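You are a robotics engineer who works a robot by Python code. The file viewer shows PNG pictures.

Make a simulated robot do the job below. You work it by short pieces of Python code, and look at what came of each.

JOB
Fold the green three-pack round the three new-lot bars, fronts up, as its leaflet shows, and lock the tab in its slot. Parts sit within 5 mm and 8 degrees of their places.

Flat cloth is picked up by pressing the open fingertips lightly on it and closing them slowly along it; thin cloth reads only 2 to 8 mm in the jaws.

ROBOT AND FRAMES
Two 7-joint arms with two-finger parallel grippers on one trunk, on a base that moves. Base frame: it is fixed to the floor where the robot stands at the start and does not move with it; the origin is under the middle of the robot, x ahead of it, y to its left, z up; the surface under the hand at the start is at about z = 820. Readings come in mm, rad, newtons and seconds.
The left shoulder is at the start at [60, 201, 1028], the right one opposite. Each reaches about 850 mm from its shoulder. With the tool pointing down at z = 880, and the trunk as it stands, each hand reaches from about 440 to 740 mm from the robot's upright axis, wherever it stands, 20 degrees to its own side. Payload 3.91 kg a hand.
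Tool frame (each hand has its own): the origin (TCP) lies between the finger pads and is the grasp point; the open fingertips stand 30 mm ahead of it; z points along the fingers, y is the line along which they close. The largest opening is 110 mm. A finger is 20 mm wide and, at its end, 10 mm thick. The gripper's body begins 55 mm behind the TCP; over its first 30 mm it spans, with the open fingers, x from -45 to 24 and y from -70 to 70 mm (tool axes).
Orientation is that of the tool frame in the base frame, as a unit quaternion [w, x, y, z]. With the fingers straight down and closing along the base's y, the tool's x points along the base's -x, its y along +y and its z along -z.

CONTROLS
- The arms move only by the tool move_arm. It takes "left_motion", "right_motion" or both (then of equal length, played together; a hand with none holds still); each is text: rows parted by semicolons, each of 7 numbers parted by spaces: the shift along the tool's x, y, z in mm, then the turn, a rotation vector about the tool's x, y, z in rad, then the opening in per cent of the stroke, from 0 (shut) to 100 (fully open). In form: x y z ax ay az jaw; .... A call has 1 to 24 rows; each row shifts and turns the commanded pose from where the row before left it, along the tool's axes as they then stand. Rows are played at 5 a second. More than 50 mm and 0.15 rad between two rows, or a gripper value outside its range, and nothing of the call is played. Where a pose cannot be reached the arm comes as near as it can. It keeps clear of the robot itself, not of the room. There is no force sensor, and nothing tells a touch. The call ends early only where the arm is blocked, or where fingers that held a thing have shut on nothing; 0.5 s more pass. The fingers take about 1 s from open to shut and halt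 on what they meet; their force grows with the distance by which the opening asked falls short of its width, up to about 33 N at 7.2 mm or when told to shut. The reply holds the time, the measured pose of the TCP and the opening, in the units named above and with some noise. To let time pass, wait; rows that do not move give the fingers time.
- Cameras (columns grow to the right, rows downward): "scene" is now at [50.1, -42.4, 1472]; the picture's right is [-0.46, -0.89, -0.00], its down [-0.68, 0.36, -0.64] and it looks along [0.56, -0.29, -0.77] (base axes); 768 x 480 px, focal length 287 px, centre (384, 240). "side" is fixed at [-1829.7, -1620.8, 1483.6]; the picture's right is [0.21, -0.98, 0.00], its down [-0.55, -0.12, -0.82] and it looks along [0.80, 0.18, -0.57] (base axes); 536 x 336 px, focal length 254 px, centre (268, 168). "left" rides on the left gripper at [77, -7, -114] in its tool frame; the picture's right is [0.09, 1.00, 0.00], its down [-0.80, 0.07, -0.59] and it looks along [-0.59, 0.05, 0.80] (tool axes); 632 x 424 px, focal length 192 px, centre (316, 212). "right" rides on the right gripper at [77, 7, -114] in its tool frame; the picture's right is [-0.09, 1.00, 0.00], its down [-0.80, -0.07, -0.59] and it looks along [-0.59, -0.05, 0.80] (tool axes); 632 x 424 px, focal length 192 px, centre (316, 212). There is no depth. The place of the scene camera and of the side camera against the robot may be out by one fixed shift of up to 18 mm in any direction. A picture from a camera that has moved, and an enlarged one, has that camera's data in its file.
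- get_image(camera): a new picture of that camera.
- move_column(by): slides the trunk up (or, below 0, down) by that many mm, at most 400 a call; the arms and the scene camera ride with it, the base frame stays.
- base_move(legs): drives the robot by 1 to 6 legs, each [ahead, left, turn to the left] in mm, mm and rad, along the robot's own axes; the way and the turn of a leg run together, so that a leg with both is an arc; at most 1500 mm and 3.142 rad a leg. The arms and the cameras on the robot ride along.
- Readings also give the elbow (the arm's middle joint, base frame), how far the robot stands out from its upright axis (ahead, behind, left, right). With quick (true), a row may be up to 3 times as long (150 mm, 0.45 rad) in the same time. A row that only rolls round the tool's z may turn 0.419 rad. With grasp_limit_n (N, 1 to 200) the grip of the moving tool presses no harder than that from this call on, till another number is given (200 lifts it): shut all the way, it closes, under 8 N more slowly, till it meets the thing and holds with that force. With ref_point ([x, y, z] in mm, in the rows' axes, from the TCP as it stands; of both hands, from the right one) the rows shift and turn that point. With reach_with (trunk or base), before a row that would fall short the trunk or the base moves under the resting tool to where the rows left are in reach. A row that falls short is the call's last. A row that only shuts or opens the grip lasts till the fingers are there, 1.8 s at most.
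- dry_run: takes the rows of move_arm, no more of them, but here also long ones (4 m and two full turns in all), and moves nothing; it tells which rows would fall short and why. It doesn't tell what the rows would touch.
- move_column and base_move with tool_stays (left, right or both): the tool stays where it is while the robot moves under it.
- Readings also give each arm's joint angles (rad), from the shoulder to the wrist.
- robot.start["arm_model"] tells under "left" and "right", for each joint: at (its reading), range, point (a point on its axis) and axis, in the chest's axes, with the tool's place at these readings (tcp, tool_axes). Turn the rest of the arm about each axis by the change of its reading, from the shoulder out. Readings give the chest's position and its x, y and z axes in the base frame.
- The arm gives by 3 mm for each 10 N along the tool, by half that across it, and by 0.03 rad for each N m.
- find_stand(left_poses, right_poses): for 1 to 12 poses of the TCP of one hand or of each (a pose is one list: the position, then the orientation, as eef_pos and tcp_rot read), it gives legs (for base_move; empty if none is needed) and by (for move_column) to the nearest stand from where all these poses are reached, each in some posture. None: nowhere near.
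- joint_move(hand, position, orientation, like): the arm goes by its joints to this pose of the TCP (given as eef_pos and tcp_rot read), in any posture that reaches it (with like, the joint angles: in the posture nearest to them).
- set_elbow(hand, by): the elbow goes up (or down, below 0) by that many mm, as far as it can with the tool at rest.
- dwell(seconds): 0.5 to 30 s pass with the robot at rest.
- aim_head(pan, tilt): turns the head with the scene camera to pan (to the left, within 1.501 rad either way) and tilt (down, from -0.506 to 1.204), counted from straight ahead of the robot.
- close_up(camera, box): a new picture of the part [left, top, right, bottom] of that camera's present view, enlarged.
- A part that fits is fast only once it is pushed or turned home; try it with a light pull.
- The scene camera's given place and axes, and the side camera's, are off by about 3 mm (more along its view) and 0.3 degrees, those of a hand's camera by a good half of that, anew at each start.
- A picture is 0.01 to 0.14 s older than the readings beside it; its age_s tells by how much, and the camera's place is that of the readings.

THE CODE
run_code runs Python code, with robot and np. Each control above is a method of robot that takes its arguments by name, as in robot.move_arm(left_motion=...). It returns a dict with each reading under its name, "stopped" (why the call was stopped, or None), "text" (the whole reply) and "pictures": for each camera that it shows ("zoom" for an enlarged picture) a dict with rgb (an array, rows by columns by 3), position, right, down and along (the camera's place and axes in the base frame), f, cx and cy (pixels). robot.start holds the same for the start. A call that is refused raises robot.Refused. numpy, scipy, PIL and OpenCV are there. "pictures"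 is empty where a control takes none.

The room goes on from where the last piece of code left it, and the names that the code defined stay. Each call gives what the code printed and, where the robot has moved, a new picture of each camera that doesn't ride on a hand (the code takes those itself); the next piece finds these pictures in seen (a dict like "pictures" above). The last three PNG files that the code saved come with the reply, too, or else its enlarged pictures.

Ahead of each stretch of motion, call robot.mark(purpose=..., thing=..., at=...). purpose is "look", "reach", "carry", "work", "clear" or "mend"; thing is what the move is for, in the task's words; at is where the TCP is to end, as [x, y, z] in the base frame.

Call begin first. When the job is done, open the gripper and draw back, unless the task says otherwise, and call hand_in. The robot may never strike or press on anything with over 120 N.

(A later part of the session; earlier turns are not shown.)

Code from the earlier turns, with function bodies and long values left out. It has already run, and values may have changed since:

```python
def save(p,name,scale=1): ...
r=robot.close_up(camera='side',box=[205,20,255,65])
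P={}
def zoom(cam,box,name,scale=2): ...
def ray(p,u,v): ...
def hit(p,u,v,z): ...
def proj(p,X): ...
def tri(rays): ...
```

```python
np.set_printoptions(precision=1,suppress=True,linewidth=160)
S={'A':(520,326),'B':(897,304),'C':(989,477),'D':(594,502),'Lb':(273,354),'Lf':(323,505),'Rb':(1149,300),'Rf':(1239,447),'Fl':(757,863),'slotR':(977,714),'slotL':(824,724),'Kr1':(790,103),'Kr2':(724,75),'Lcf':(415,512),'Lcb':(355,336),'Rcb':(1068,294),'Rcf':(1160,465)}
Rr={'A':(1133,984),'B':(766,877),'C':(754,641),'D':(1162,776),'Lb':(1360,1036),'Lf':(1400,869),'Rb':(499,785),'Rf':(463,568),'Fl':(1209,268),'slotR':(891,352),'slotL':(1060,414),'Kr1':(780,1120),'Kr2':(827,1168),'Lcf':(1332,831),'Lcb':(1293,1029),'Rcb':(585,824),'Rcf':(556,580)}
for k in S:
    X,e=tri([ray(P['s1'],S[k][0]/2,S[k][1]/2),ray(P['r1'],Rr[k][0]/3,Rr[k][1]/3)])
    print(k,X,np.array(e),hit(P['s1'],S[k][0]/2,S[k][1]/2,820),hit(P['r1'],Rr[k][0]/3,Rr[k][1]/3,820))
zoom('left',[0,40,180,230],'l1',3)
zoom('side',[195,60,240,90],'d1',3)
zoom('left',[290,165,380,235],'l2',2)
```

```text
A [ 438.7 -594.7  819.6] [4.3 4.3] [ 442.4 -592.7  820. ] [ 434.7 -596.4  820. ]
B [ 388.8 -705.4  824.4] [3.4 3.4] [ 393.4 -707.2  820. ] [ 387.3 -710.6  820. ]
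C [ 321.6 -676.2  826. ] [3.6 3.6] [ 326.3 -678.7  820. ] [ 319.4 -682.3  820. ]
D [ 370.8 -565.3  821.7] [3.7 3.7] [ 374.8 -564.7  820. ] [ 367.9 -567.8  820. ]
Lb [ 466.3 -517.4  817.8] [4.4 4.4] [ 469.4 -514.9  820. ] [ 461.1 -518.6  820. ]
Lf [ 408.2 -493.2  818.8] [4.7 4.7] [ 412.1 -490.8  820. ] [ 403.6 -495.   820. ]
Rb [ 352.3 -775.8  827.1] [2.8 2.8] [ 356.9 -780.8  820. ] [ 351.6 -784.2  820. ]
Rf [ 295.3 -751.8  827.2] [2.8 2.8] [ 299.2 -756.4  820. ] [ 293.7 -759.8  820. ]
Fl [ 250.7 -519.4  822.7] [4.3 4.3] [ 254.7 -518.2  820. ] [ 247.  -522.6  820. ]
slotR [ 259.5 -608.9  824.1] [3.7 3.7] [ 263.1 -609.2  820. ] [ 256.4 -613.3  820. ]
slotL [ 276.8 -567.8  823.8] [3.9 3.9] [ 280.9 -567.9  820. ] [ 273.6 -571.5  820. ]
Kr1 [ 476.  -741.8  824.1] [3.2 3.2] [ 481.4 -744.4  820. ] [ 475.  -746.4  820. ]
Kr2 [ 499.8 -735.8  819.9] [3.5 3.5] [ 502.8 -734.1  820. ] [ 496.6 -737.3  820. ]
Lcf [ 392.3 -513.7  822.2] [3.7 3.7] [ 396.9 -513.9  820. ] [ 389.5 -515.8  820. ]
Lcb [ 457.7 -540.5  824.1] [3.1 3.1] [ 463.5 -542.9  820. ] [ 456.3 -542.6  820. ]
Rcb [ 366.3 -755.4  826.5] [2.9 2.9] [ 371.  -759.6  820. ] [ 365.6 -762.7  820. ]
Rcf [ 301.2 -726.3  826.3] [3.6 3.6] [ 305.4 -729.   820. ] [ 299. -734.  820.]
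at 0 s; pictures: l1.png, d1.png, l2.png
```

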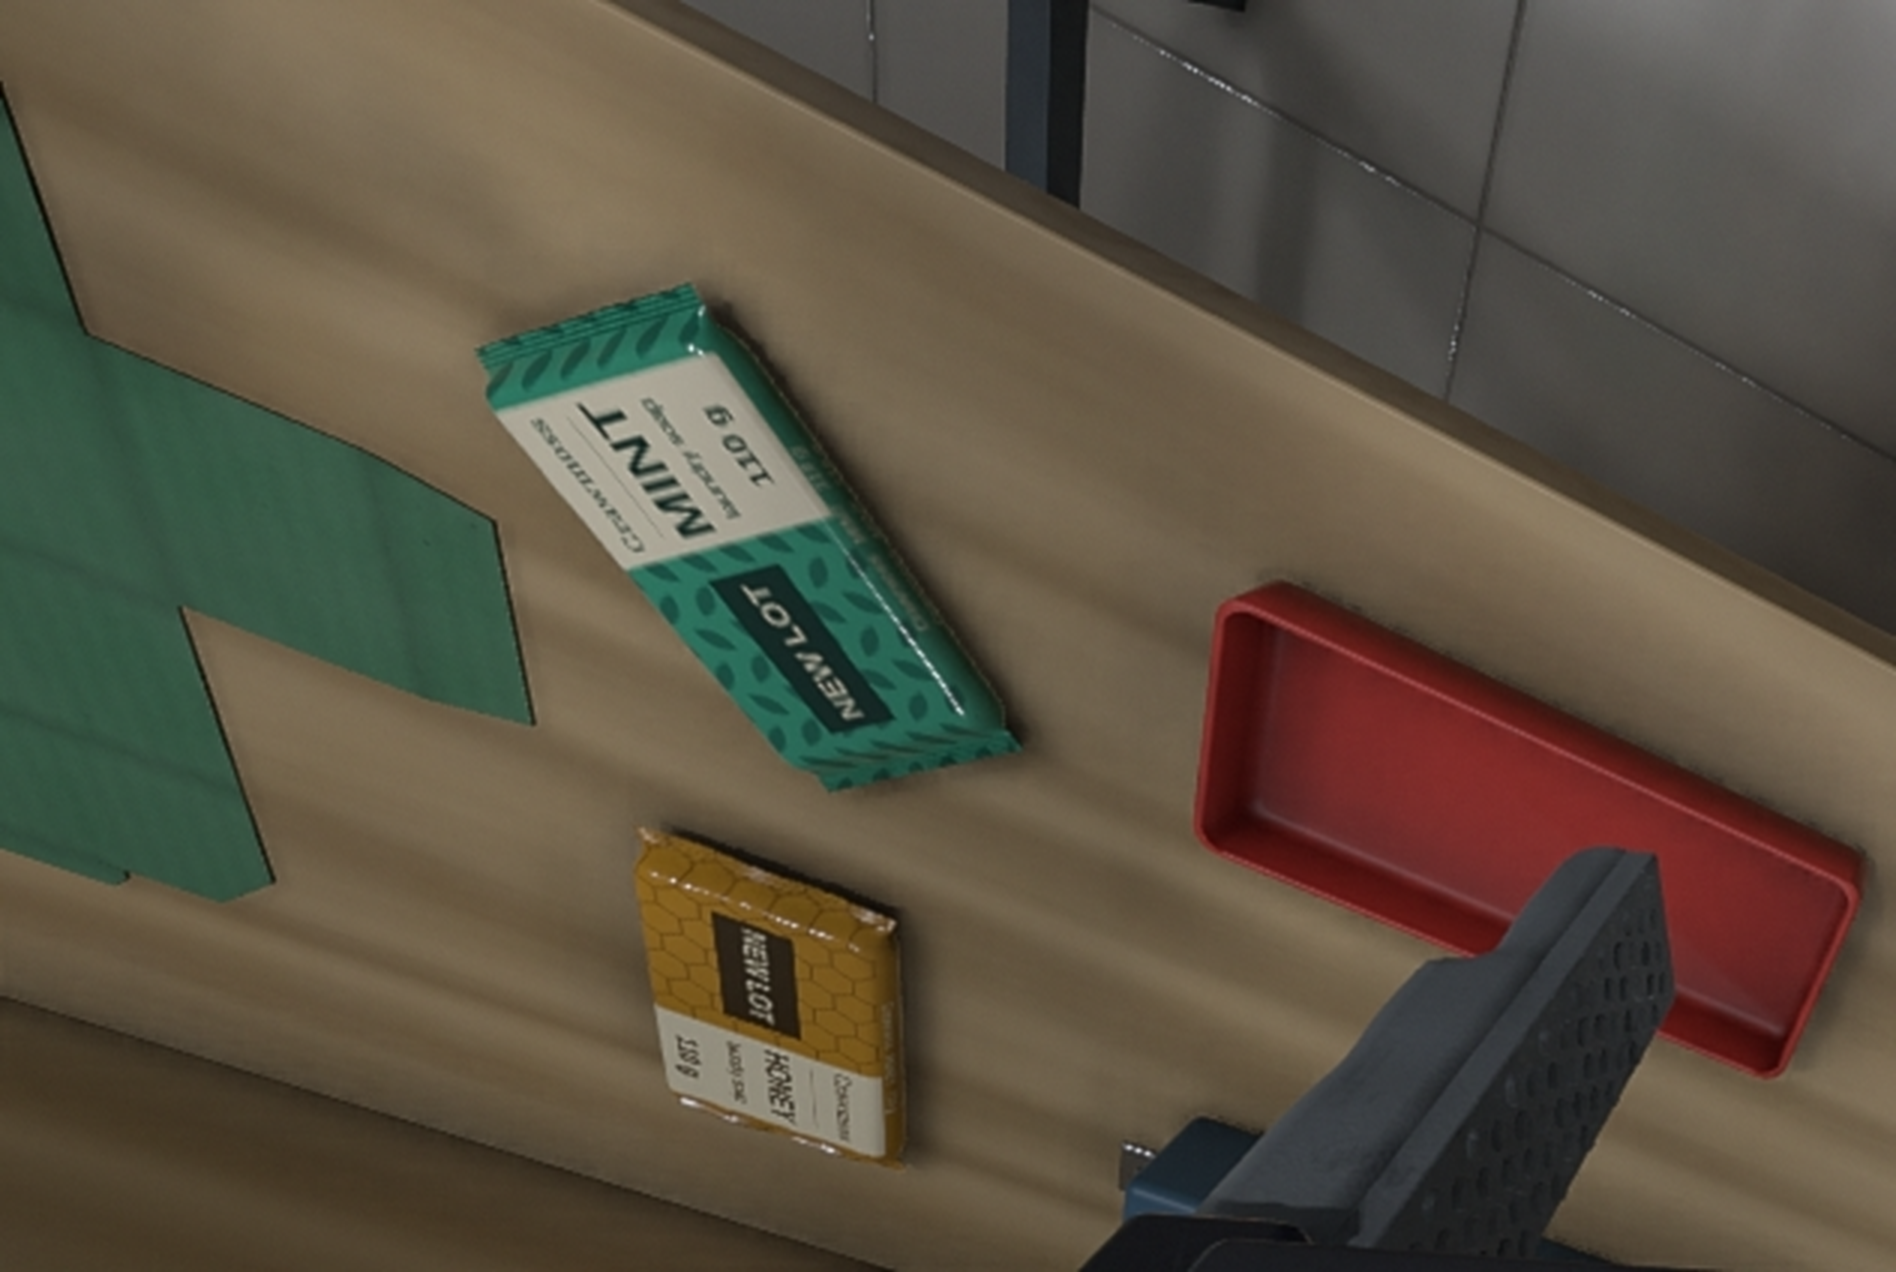

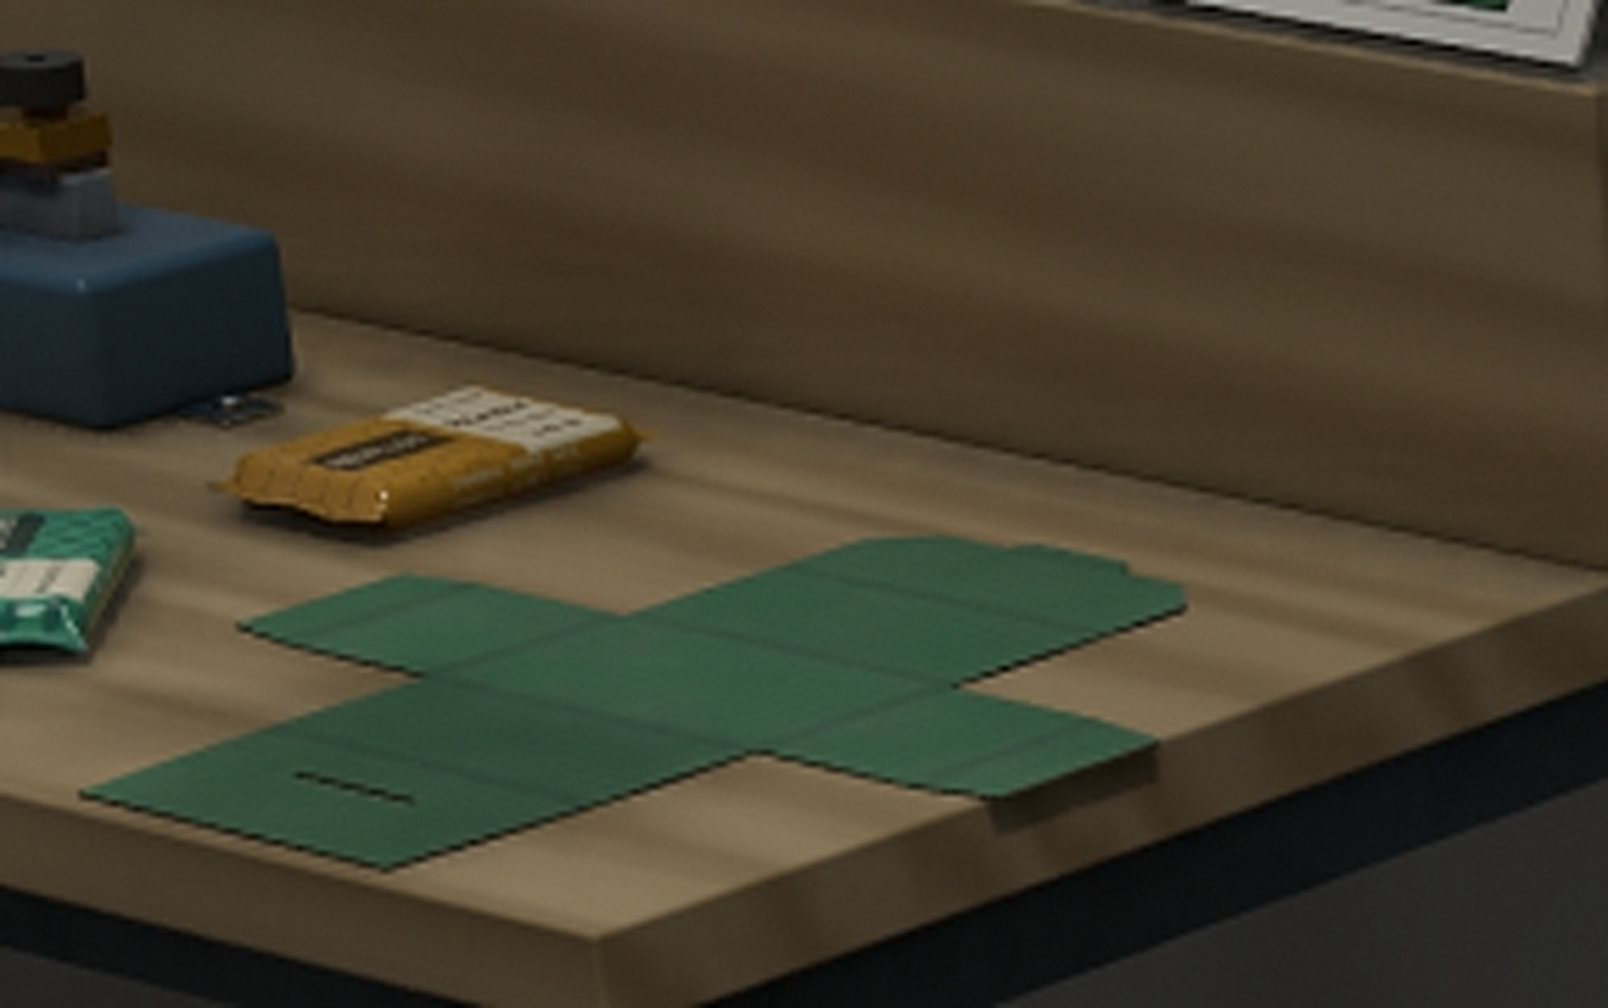

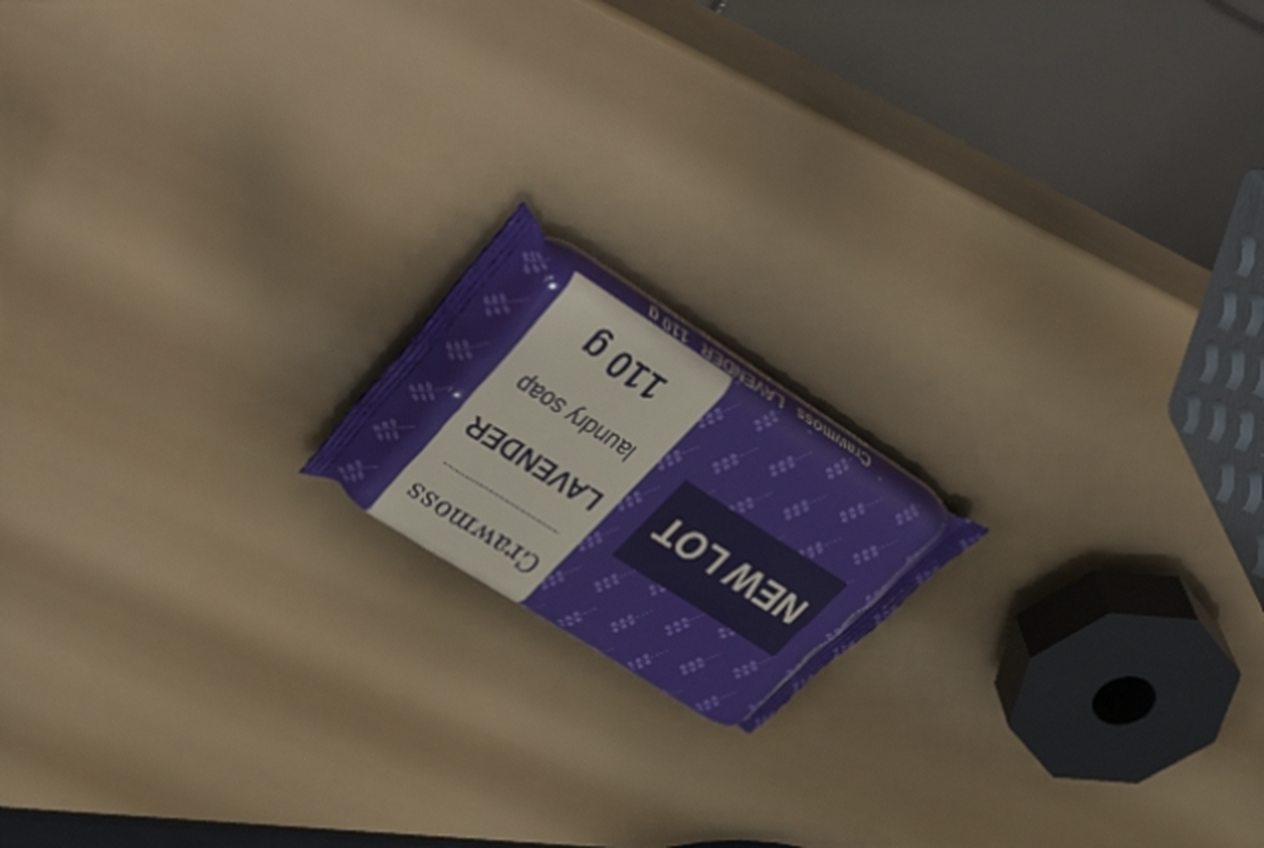

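```python
zoom('left',[360,165,470,260],'lf',2)
zoom('side',[175,25,205,55],'df',3)
zoom('side',[60,0,290,190],'dr',3)
```

```text
at 0 s; pictures: lf.png, df.png, dr.png
```

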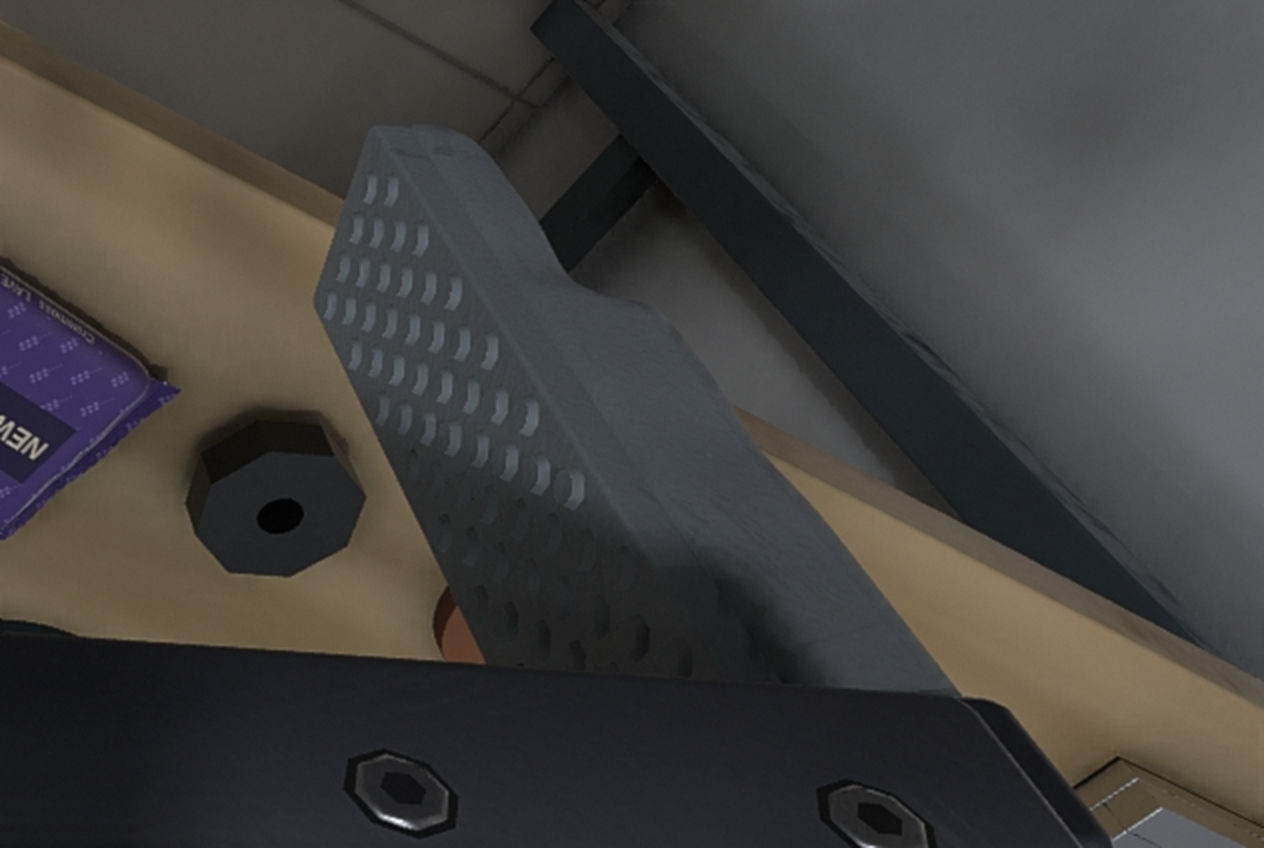

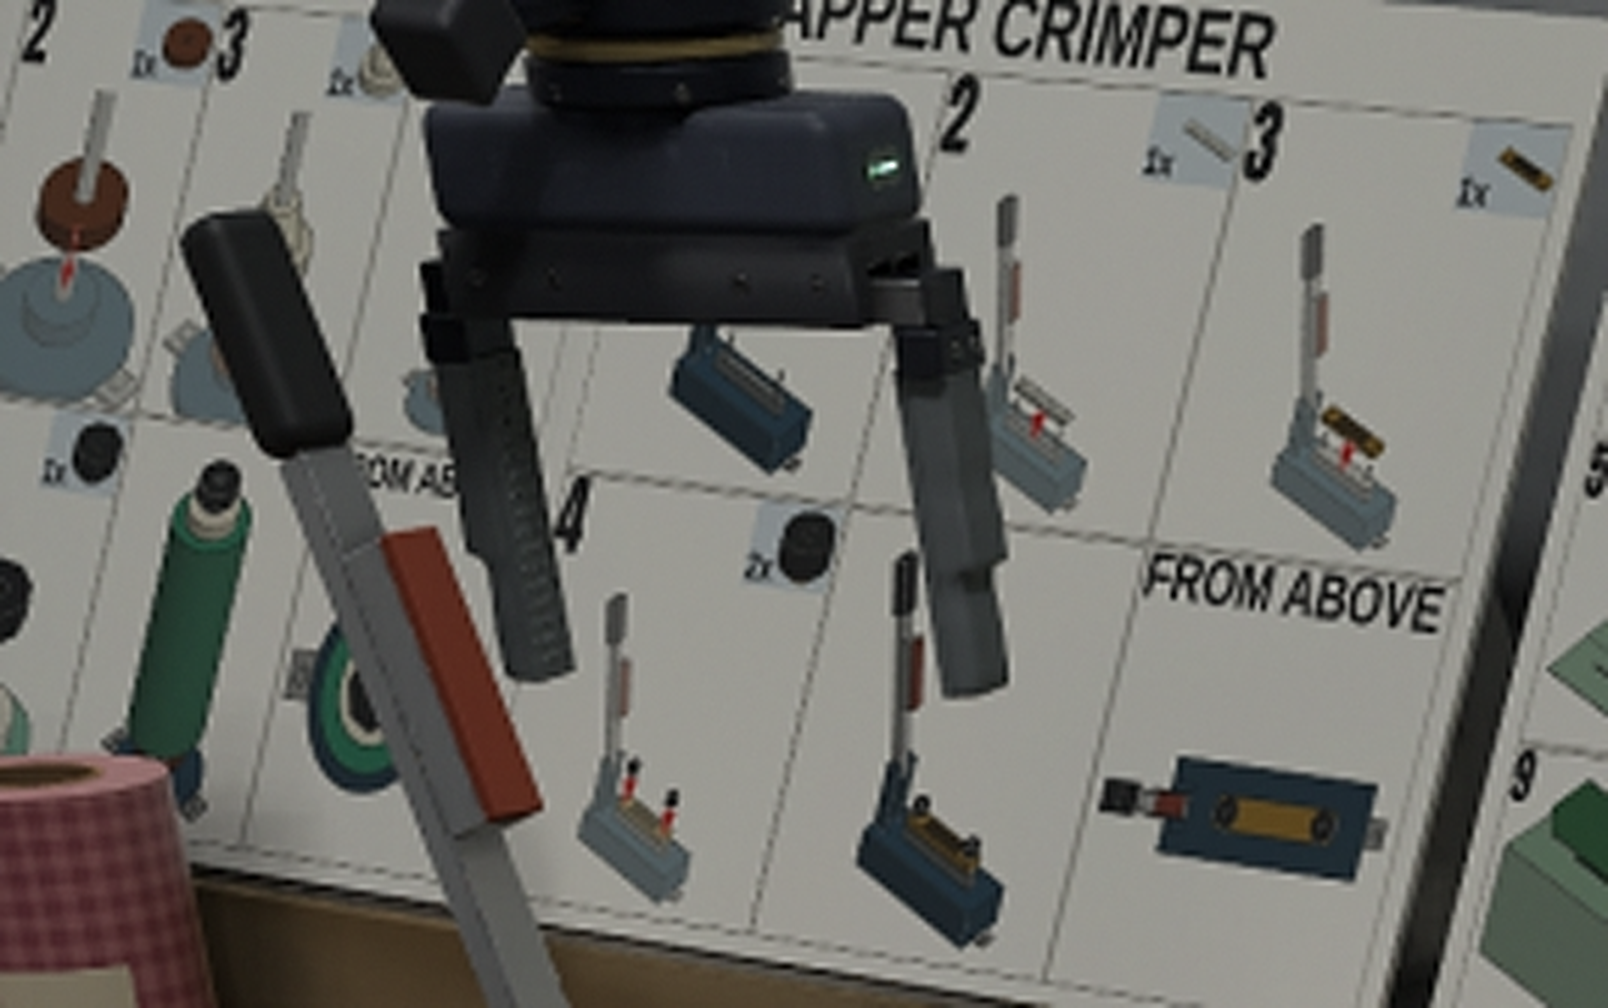

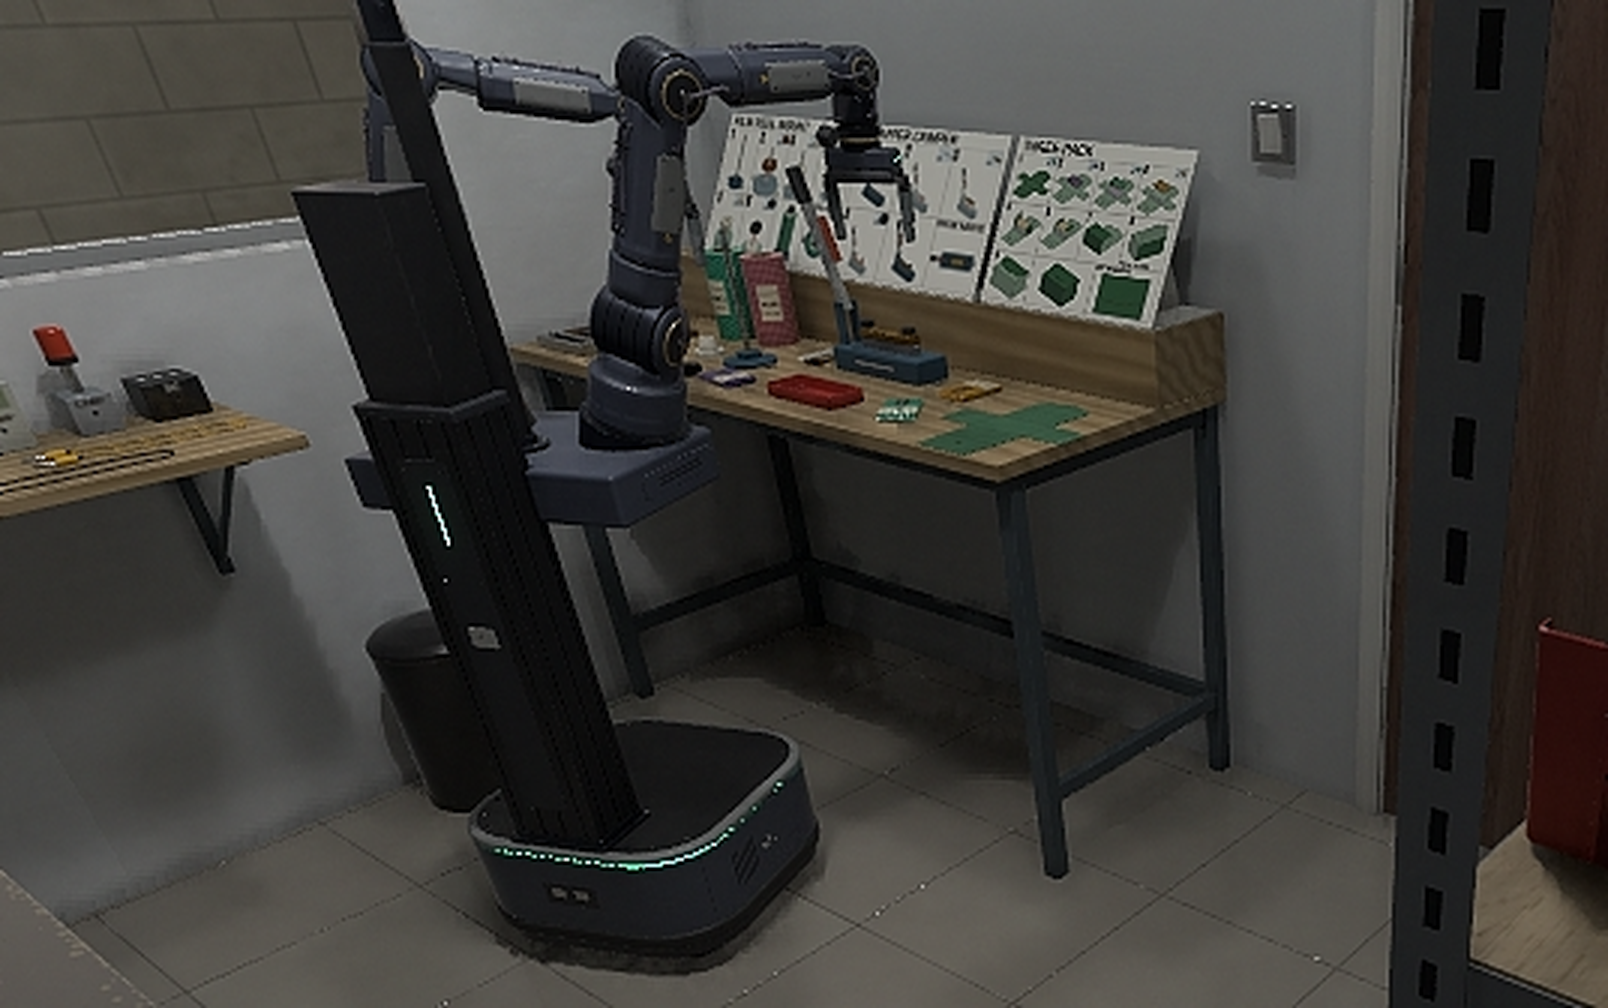

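```python
zoom('right',[280,90,365,220],'r2',3)
zoom('right',[465,145,555,205],'r3',2)
zoom('scene',[395,190,495,275],'s3',2)
```

```text
at 0 s; pictures: r2.png, r3.png, s3.png
```

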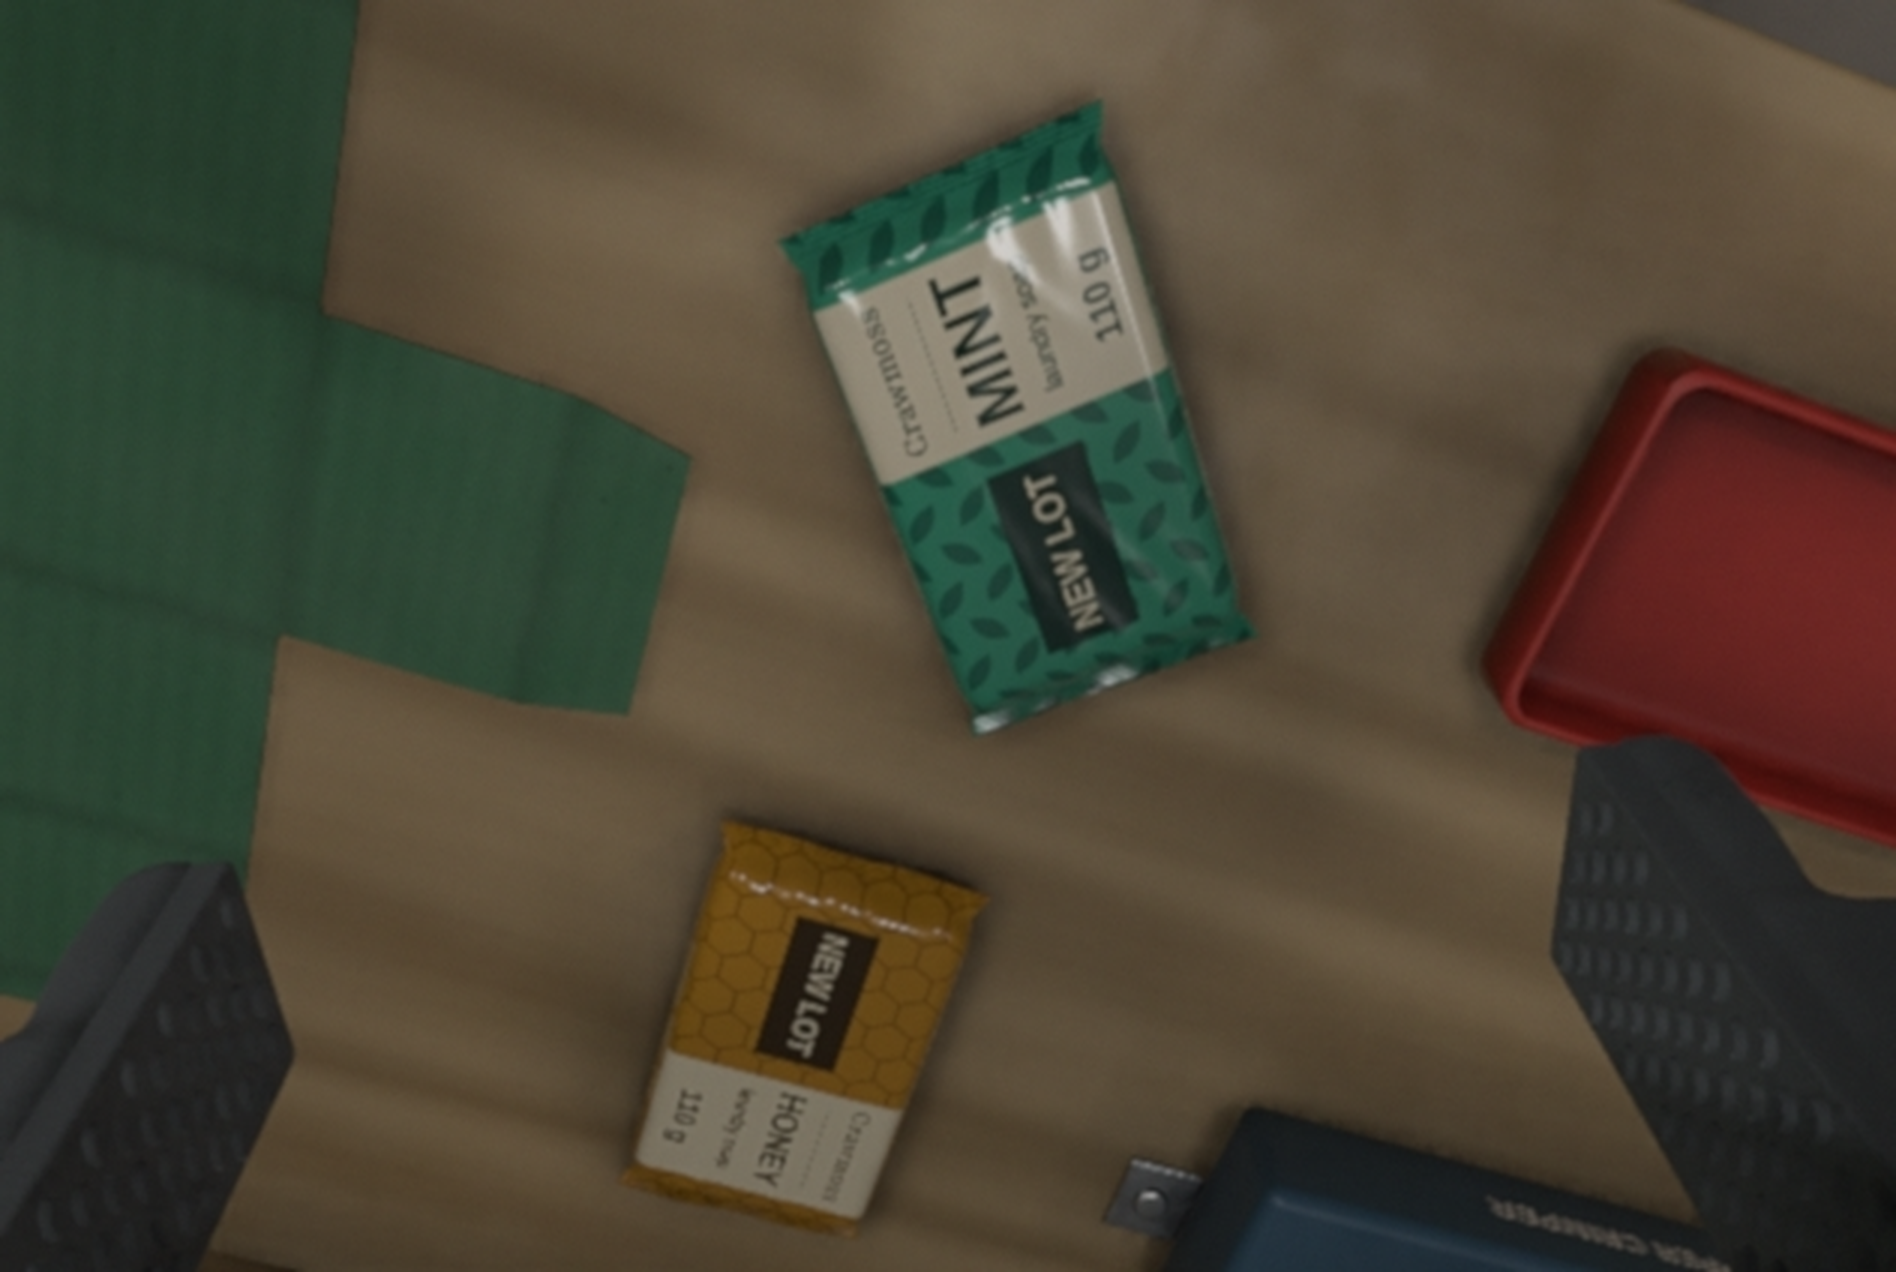

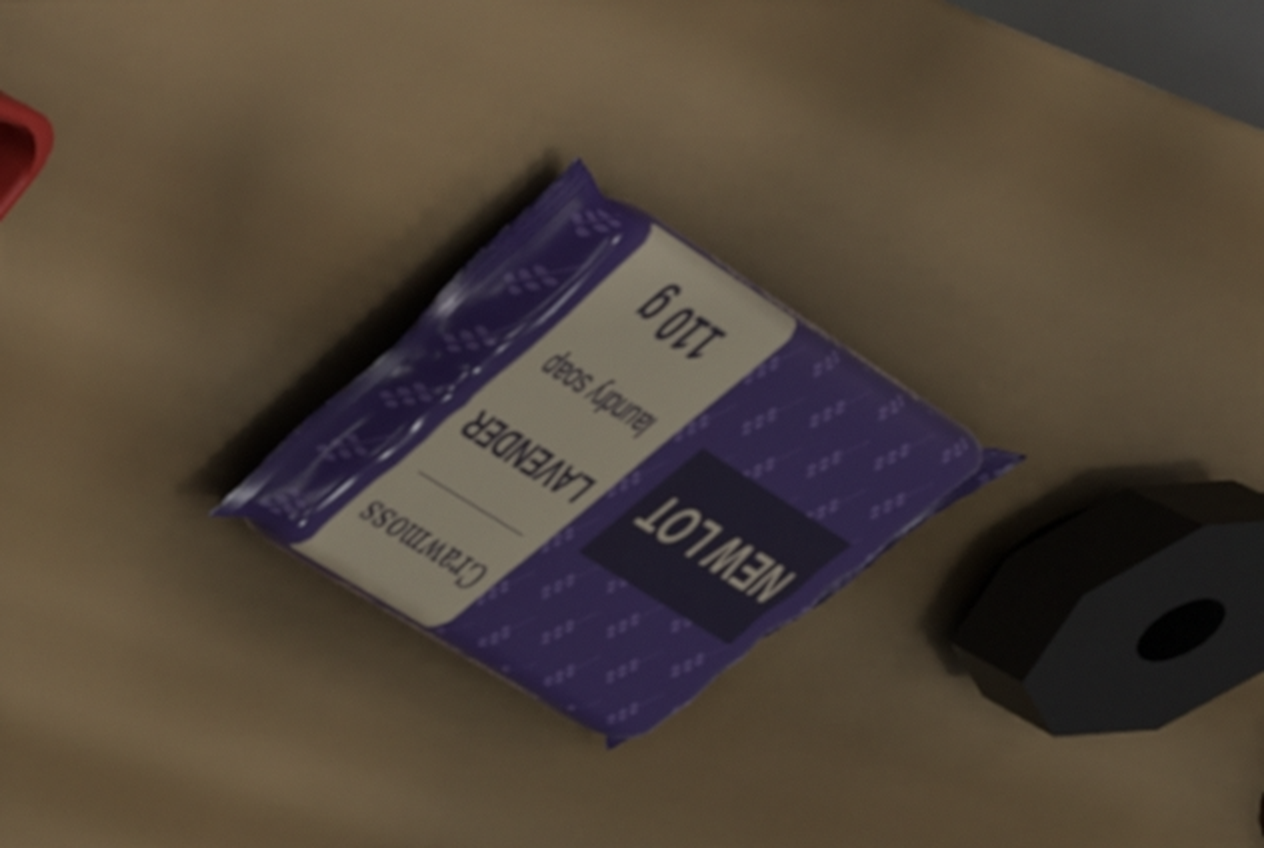

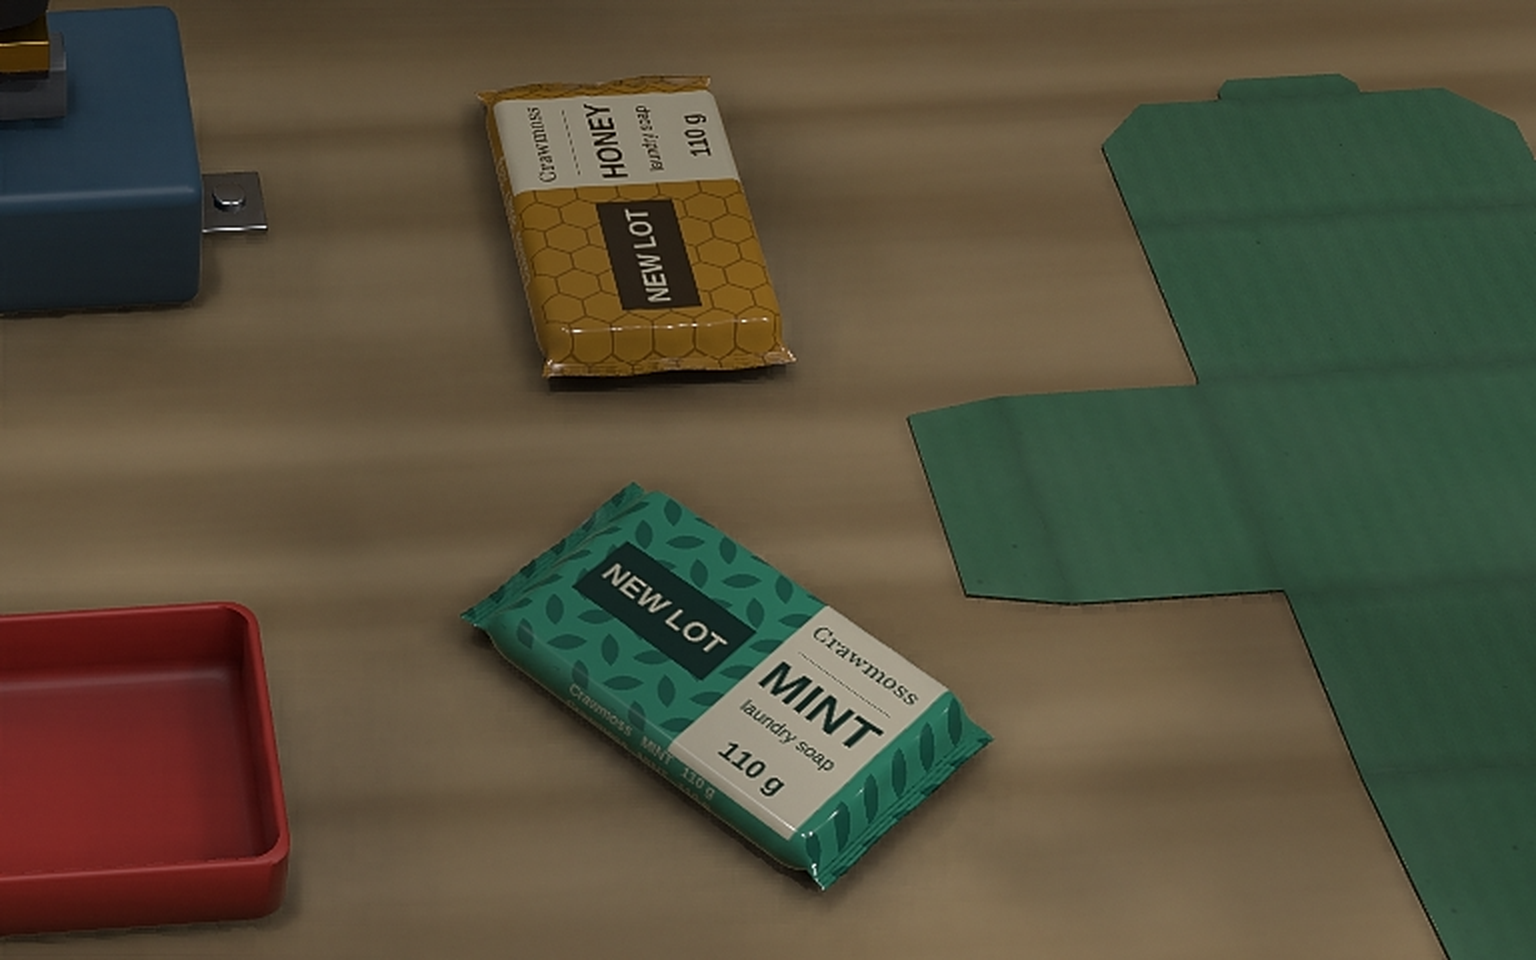

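```python
from scipy.optimize import least_squares
from scipy.spatial.transform import Rotation as Rot
zoom('scene',[230,235,330,300],'s4',1)
SC={'s1':2,'s3':2,'s4':1,'r1':3,'r2':3,'r3':2,'l1':3,'l2':2,'lf':2,'s2':2,'d1':3}
obs=[]
def add(n,d):
    for k,v in d.items(): obs.append((n,k,v[0]/SC[n],v[1]/SC[n]))
add('s1',{k:v for k,v in S.items() if 'c' not in k}); add('r1',{k:v for k,v in Rr.items() if 'c' not in k})
add('s1',{'Kl1':(438,125),'Kl2':(471,89)})
add('l1',{'D':(86,334),'A':(180,605),'Lf':(492,521),'Lb':(531,725),'Kl1':(271,882),'Kl2':(222,902),
 'm1':(708,581),'m2':(777,564),'m3':(894,719),'m4':(833,735),'M1':(474,350),'M2':(693,283),'M3':(1023,749),'M4':(829,792),
 'h3':(710,911),'h4':(795,936),'h1':(801,1040),'h2':(721,1017),'H3':(638,826),'H4':(895,912),'H1':(908,1168)})
add('r2',{'m1':(986,477),'m2':(1080,442),'m3':(1139,620),'m4':(1048,651),'M1':(777,240),'M2':(1102,99),'M3':(1258,636),'M4':(976,738),
 'h3':(797,917),'h4':(880,938),'h1':(836,1072),'h2':(756,1052),'H3':(722,820),'H4':(990,897),'H1':(855,1235),'H2':(620,1184)})
add('s3',{'m1':(756,630),'m2':(701,681),'m3':(574,589),'m4':(626,543),'M1':(994,739),'M2':(822,888),'M3':(460,616),'M4':(634,482),
 'h3':(703,306),'h4':(621,311),'h1':(597,202),'h2':(673,199),'H3':(797,361),'H4':(543,377),'H1':(476,94),'H2':(711,76)})
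add('l2',{'p1':(612,555),'p2':(684,478),'p3':(847,584),'p4':(775,656),'P1':(300,471),'P2':(524,201),'P3':(990,528),'P4':(749,733)})
add('r3',{'p1':(580,551),'p2':(700,448),'p3':(851,545),'p4':(730,644),'P1':(209,514),'P2':(580,158),'P3':(1027,457),'P4':(608,749)})
add('s4',{'P1':(553,193),'P2':(507,361),'P3':(180,334),'p1':(375,226),'p2':(362,278)})
add('d1',{'A':(628,614),'B':(952,686),'C':(758,750),'D':(425,676),'Lf':(237,626),'Lb':(402,574),'Rb':(1158,741),'Rf':(990,796),'Fl':(80,793),'Kr1':(1187,606)})
# fingertips (tool frame)
def Rq(q): return Rot.from_quat([q[1],q[2],q[3],q[0]]).as_matrix()
st=robot.start
tips=[('lf','left',(10,55,30),(374,126)),('lf','left',(-10,55,30),(314,302)),('l1','left',(10,-55,30),(1656,853)),('l1','left',(-10,-55,30),(1675,995)),
      ('r2','right',(10,-55,30),(234,864)),('r2','right',(-10,-55,30),(295,1052)),('r2','right',(10,55,30),(1577,750)),('r2','right',(-10,55,30),(1550,955))]
for n,h,t,uv in tips:
    X=np.array(st[h+'_eef_pos'])+Rq(st[h+'_tcp_rot'])@np.array(t)
    print(n,t,proj(P[n],X)*SC[n],uv, 'mm/px',round(170/P[n]['f']/SC[n],3))
def corr(p,c):
    M=np.array([p['right'],p['down'],p['along']]).T
    M2=M@Rot.from_rotvec(c[3:6]).as_matrix()
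    q=dict(p); q['position']=np.array(p['position'])+M@c[:3]; q['right'],q['down'],q['along']=M2.T
    return q
names=sorted({o[1] for o in obs})
X0=np.array([tri([ray(P[n],u,v) for n,k,u,v in obs if k==kk and n[0]!='d'])[0] for kk in names])
flat=[i for i,k in enumerate(names) if k[0] in 'ABCDLRFKs']
def res(x):
    C={'s':x[0:6],'l':x[6:12],'r':x[12:18],'d':x[18:24]}; zt=x[24]; X=x[25:].reshape(-1,3)
    Q={n:corr(P[n],C[n[0]]) for n in SC}
    r=[]
    for n,k,u,v in obs:
        r+=list((proj(Q[n],X[names.index(k)])-[u,v])*SC[n]/2.0)
    r+=list(C['s'][:3]/10)+list(C['s'][3:]/0.005)+list(C['d'][:3]/10)+list(C['d'][3:]/0.005)
    for c in 'lr': r+=list(C[c][:3]/1.5)+list(C[c][3:]/0.003)
    r+=list((X[flat,2]-zt)/0.2)
    return np.array(r)
sol=least_squares(res,np.r_[np.zeros(24),820,X0.ravel()],loss='soft_l1',x_scale='jac')
x=sol.x
for i,c in enumerate('slrd'): print(c,x[6*i:6*i+3],x[6*i+3:6*i+6]*1000)
print('z',x[24],'rms',np.sqrt(np.mean(sol.fun**2)))
PT=dict(zip(names,x[25:].reshape(-1,3)))
for k in names: print(k,PT[k])
```

```text
lf (10, 55, 30) [359.7 116.5] (374, 126) mm/px 0.099
lf (-10, 55, 30) [298.8 299. ] (314, 302) mm/px 0.099
l1 (10, -55, 30) [1668.4  845.8] (1656, 853) mm/px 0.132
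l1 (-10, -55, 30) [1686.1  993.1] (1675, 995) mm/px 0.132
r2 (10, -55, 30) [220.2 877.4] (234, 864) mm/px 0.09
r2 (-10, -55, 30) [ 285.9 1077. ] (295, 1052) mm/px 0.09
r2 (10, 55, 30) [1550.   769.6] (1577, 750) mm/px 0.09
r2 (-10, 55, 30) [1522.   983.9] (1550, 955) mm/px 0.09
s [12.3  6.1 -0.3] [ 3.4 -4.6 -2.2]
l [ 0.3 -0.4  0.9] [ 0.8 -0.9  0.3]
r [-0.2  0.6 -1. ] [-1.1 -0.1  3.8]
d [3.5 1.9 6.6] [ 0.1 -2.4  2.2]
z 822.8318017750042 rms 0.5379741677155828
A [ 434.6 -595.4  822.8]
B [ 386.6 -709.2  822.8]
C [ 319.3 -680.7  822.8]
D [ 367.4 -566.6  822.9]
Fl [ 247.5 -521.4  822.8]
H1 [ 618.8 -479.3  827.6]
H2 [ 591.8 -542.1  831.1]
H3 [ 487.7 -499.   828.4]
H4 [ 513.4 -434.8  829.5]
Kl1 [ 520.8 -631.9  822.8]
Kl2 [ 529.8 -653.1  822.8]
Kr1 [ 473.9 -745.4  822.8]
Kr2 [ 495.1 -735.5  822.8]
Lb [ 460.7 -518.   822.9]
Lf [ 403.7 -494.1  822.8]
M1 [ 362.  -469.7  825.7]
M2 [ 342.3 -403.2  830.9]
M3 [ 452.  -370.3  831.6]
M4 [ 471.8 -435.9  828.5]
P1 [546.4 -63.  831.5]
P2 [487.2 -27.  828.1]
P3 [547.2  71.2 832.4]
P4 [606.6  35.1 827.5]
Rb [ 350.3 -781.5  822.8]
Rf [ 292.8 -756.8  822.9]
h1 [ 556.5 -478.2  838. ]
h2 [ 548.1 -498.   838.6]
h3 [ 510.7 -482.9  837. ]
h4 [ 519.2 -462.9  836. ]
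m1 [ 409.9 -430.1  837.4]
m2 [ 404.1 -409.9  836.9]
m3 [ 443.5 -398.   837.3]
m4 [ 449.9 -418.3  836.2]
p1 [556.   -1.9 838. ]
p2 [537.4   8.9 837.6]
p3 [559.2  44.7 837.5]
p4 [577.8  33.9 837.8]
slotL [ 273.7 -570.3  822.8]
slotR [ 256.4 -611.6  822.8]
at 0 s; pictures: s4.png
```

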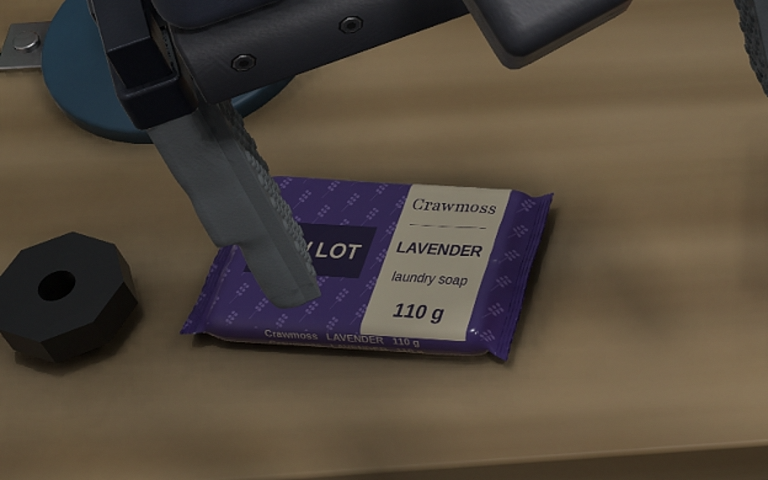

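```python
def res2(x):
    r=list(res(x[:-2])); C={'l':x[6:12],'r':x[12:18]}; w,o=x[-2:]
    for n,h,t,uv in tips:
        t=np.array([np.sign(t[0])*w,np.sign(t[1])*o,30])
        X=np.array(st[h+'_eef_pos'])+Rq(st[h+'_tcp_rot'])@t
        r+=list((proj(corr(P[n],C[n[0]]),X)*SC[n]-uv)/3.0)
    r+=[(w-10)/1,(o-55)/0.3]
    return np.array(r)
sol=least_squares(res2,np.r_[x,10,55],loss='soft_l1',x_scale='jac'); x2=sol.x
for i,c in enumerate('slrd'): print(c,x2[6*i:6*i+3],x2[6*i+3:6*i+6]*1000)
print('z',x2[24],'rms',np.sqrt(np.mean(sol.fun**2)),x2[-2:],sol.fun[-18:])
CAL={'scene':x2[0:6].copy(),'left':x2[6:12].copy(),'right':x2[12:18].copy(),'side':x2[18:24].copy()}
PT=dict(zip(names,x2[25:-2].reshape(-1,3))); ZC=x2[24]
O=(PT['A']+PT['B']+PT['C']+PT['D'])/4
U=(PT['Rb']+PT['Rf']-PT['Lb']-PT['Lf']);U[2]=0;U/=np.linalg.norm(U);Z=np.array([0,0,1.]);V=np.cross(Z,U)
print('O',O,'heading',np.degrees(np.arctan2(V[1],V[0])))
def uv(X): return np.array([(X-O)@U,(X-O)@V,X[2]-ZC])
for k in names: print(k,uv(PT[k]))
q=corr(P['s2'],CAL['scene'])
for k,p_ in {'tab0':(481,304),'tab1':(476,290),'tab2':(493,269),'tab3':(682,260),'tab4':(713,277),'tab5':(720,291),'crL':(335,522),'crR':(1052,478),'c0L':(443,781),'c0R':(1190,737)}.items(): print(k,uv(hit(q,p_[0]/2,p_[1]/2,ZC)))
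q=corr(P['s1'],CAL['scene'])
for k,p_ in {'s1':(822,719),'s2':(975,709),'s3':(979,719),'s4':(826,729),'fcL':(664,658),'fcR':(1068,633),'Lcf':(415,512),'Lcb':(355,336),'Rcb':(1068,294),'Rcf':(1160,465),'edgeR1':(946,0),'edgeR2':(1247,497),'edgeF1':(0,940),'edgeF2':(912,874)}.items(): print(k,uv(hit(q,p_[0]/2,p_[1]/2,ZC-(1.3 if 'edge' in k else 0))))
for b in 'PMH':
    c=sum(PT[b+str(i)] for i in (1,2,3,4))/4; a=(PT[b+'1']+PT[b+'2']-PT[b+'3']-PT[b+'4'])/2
    print(b,c,np.linalg.norm(a),np.degrees(np.arctan2(a[1],a[0])),uv(c))
print('U angle',np.degrees(np.arctan2(U[1],U[0])), 'robot',uv(np.array([2.3,2.8,ZC])))
```

```text
s [12.1  6.2  0.2] [ 3.6 -4.1 -3. ]
l [ 0.3 -0.9  2.8] [-0.2 -1.7 -0.7]
r [-1.7  1.8  0.7] [ 0.2 -0.1  2.9]
d [9.2 5.9 0.9] [ 0.  -2.8  1.9]
z 820.2726956347929 rms 0.554009597311883 [ 9.4 55.4] [-0.2  0.4 -0.  -0.   0.4 -0.4  0.  -0.7 -0.1 -0.2  0.2  0.6  0.   0.  -0.3 -0.  -0.6  1.3]
O [ 378.6 -640.6  820.3] heading -22.76617612322939
A [-61.8  36.7  -0.1]
B [62.2 36.7 -0. ]
C [ 62.  -36.7   0. ]
D [-62.4 -36.7   0. ]
Fl [ -57.5 -165.2    0. ]
H1 [-240.9  161.8    4.9]
H2 [-172.3  161.3    8.4]
H3 [-171.8   48.4    5.6]
H4 [-241.1   47.2    6.7]
Kl1 [-61.5 130.8   0. ]
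Kl2 [-45.3 147.4   0. ]
Kr1 [ 61.8 131.5  -0. ]
Kr2 [ 44.3 147.4  -0. ]
Lb [-143.6   30.8    0. ]
Lf [-143.6  -31.2   -0.1]
M1 [-149.9  -79.3    2.7]
M2 [-203.9 -123.4    7.8]
M3 [-276.9  -34.7    8.7]
M4 [-223.9    9.1    5.6]
P1 [-597.9  -66.9    8.5]
P2 [-608.2 -135.7    5.2]
P3 [-722.3 -118.4    9.4]
P4 [-712.   -49.4    4.4]
Rb [143.3  31.2  -0. ]
Rf [142.8 -31.6   0.1]
h1 [-217.8  103.9   15.3]
h2 [-196.2  103.8   15.9]
h3 [-195.5   63.4   14.3]
h4 [-217.4   63.5   13.2]
m1 [-205.2  -50.3   14.5]
m2 [-221.7  -63.6   14. ]
m3 [-248.   -31.8   14.3]
m4 [-231.7  -18.    13.3]
p1 [-658.2  -81.9   15. ]
p2 [-660.9 -103.3   14.6]
p3 [-702.5  -97.    14.5]
p4 [-699.8  -75.6   14.8]
slotL [ -22.4 -121.9    0. ]
slotR [  22.6 -121.8   -0. ]
tab0 [-21.7 147.6   0. ]
tab1 [-21.4 151.2   0. ]
tab2 [-16.8 156.3   0. ]
tab3 [ 16.7 155.9   0. ]
tab4 [ 20.7 151.1   0. ]
tab5 [ 20.7 147.5   0. ]
crL [-62.3  96.9   0. ]
crR [60.9 97.5  0. ]
c0L [-62.   37.6   0. ]
c0R [60.9 37.4  0. ]
s1 [ -22.1 -120.     0. ]
s2 [  22.7 -120.1    0. ]
s3 [  22.4 -123.6    0. ]
s4 [ -22.2 -123.4    0. ]
fcL [-59.8 -95.4   0. ]
fcR [ 60.6 -96.1   0. ]
Lcf [-116.7  -36.1    0. ]
Lcb [-115.8   36.4    0. ]
Rcb [118.7  36.    0. ]
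Rcf [116.  -36.3   0. ]
edgeR1 [138.  181.   -1.3]
edgeR2 [137.7 -49.7  -1.3]
edgeF1 [-268.  -171.5   -1.3]
edgeF2 [ -15.8 -171.2   -1.3]
P [548.7   4.  827.2] 115.39985189844397 -121.45827952845546 [-660.1  -92.6    6.9]
M [ 408.7 -421.5  826.5] 115.09695262471887 -163.0540702542101 [-213.7  -57.1    6.2]
H [ 555.  -490.6  826.7] 113.77350009004577 -22.672053467051633 [-206.5  104.6    6.4]
U angle -112.7661761232294 robot [-447.6 -596.     0. ]
at 0 s; pictures: none, as the robot has not moved
```

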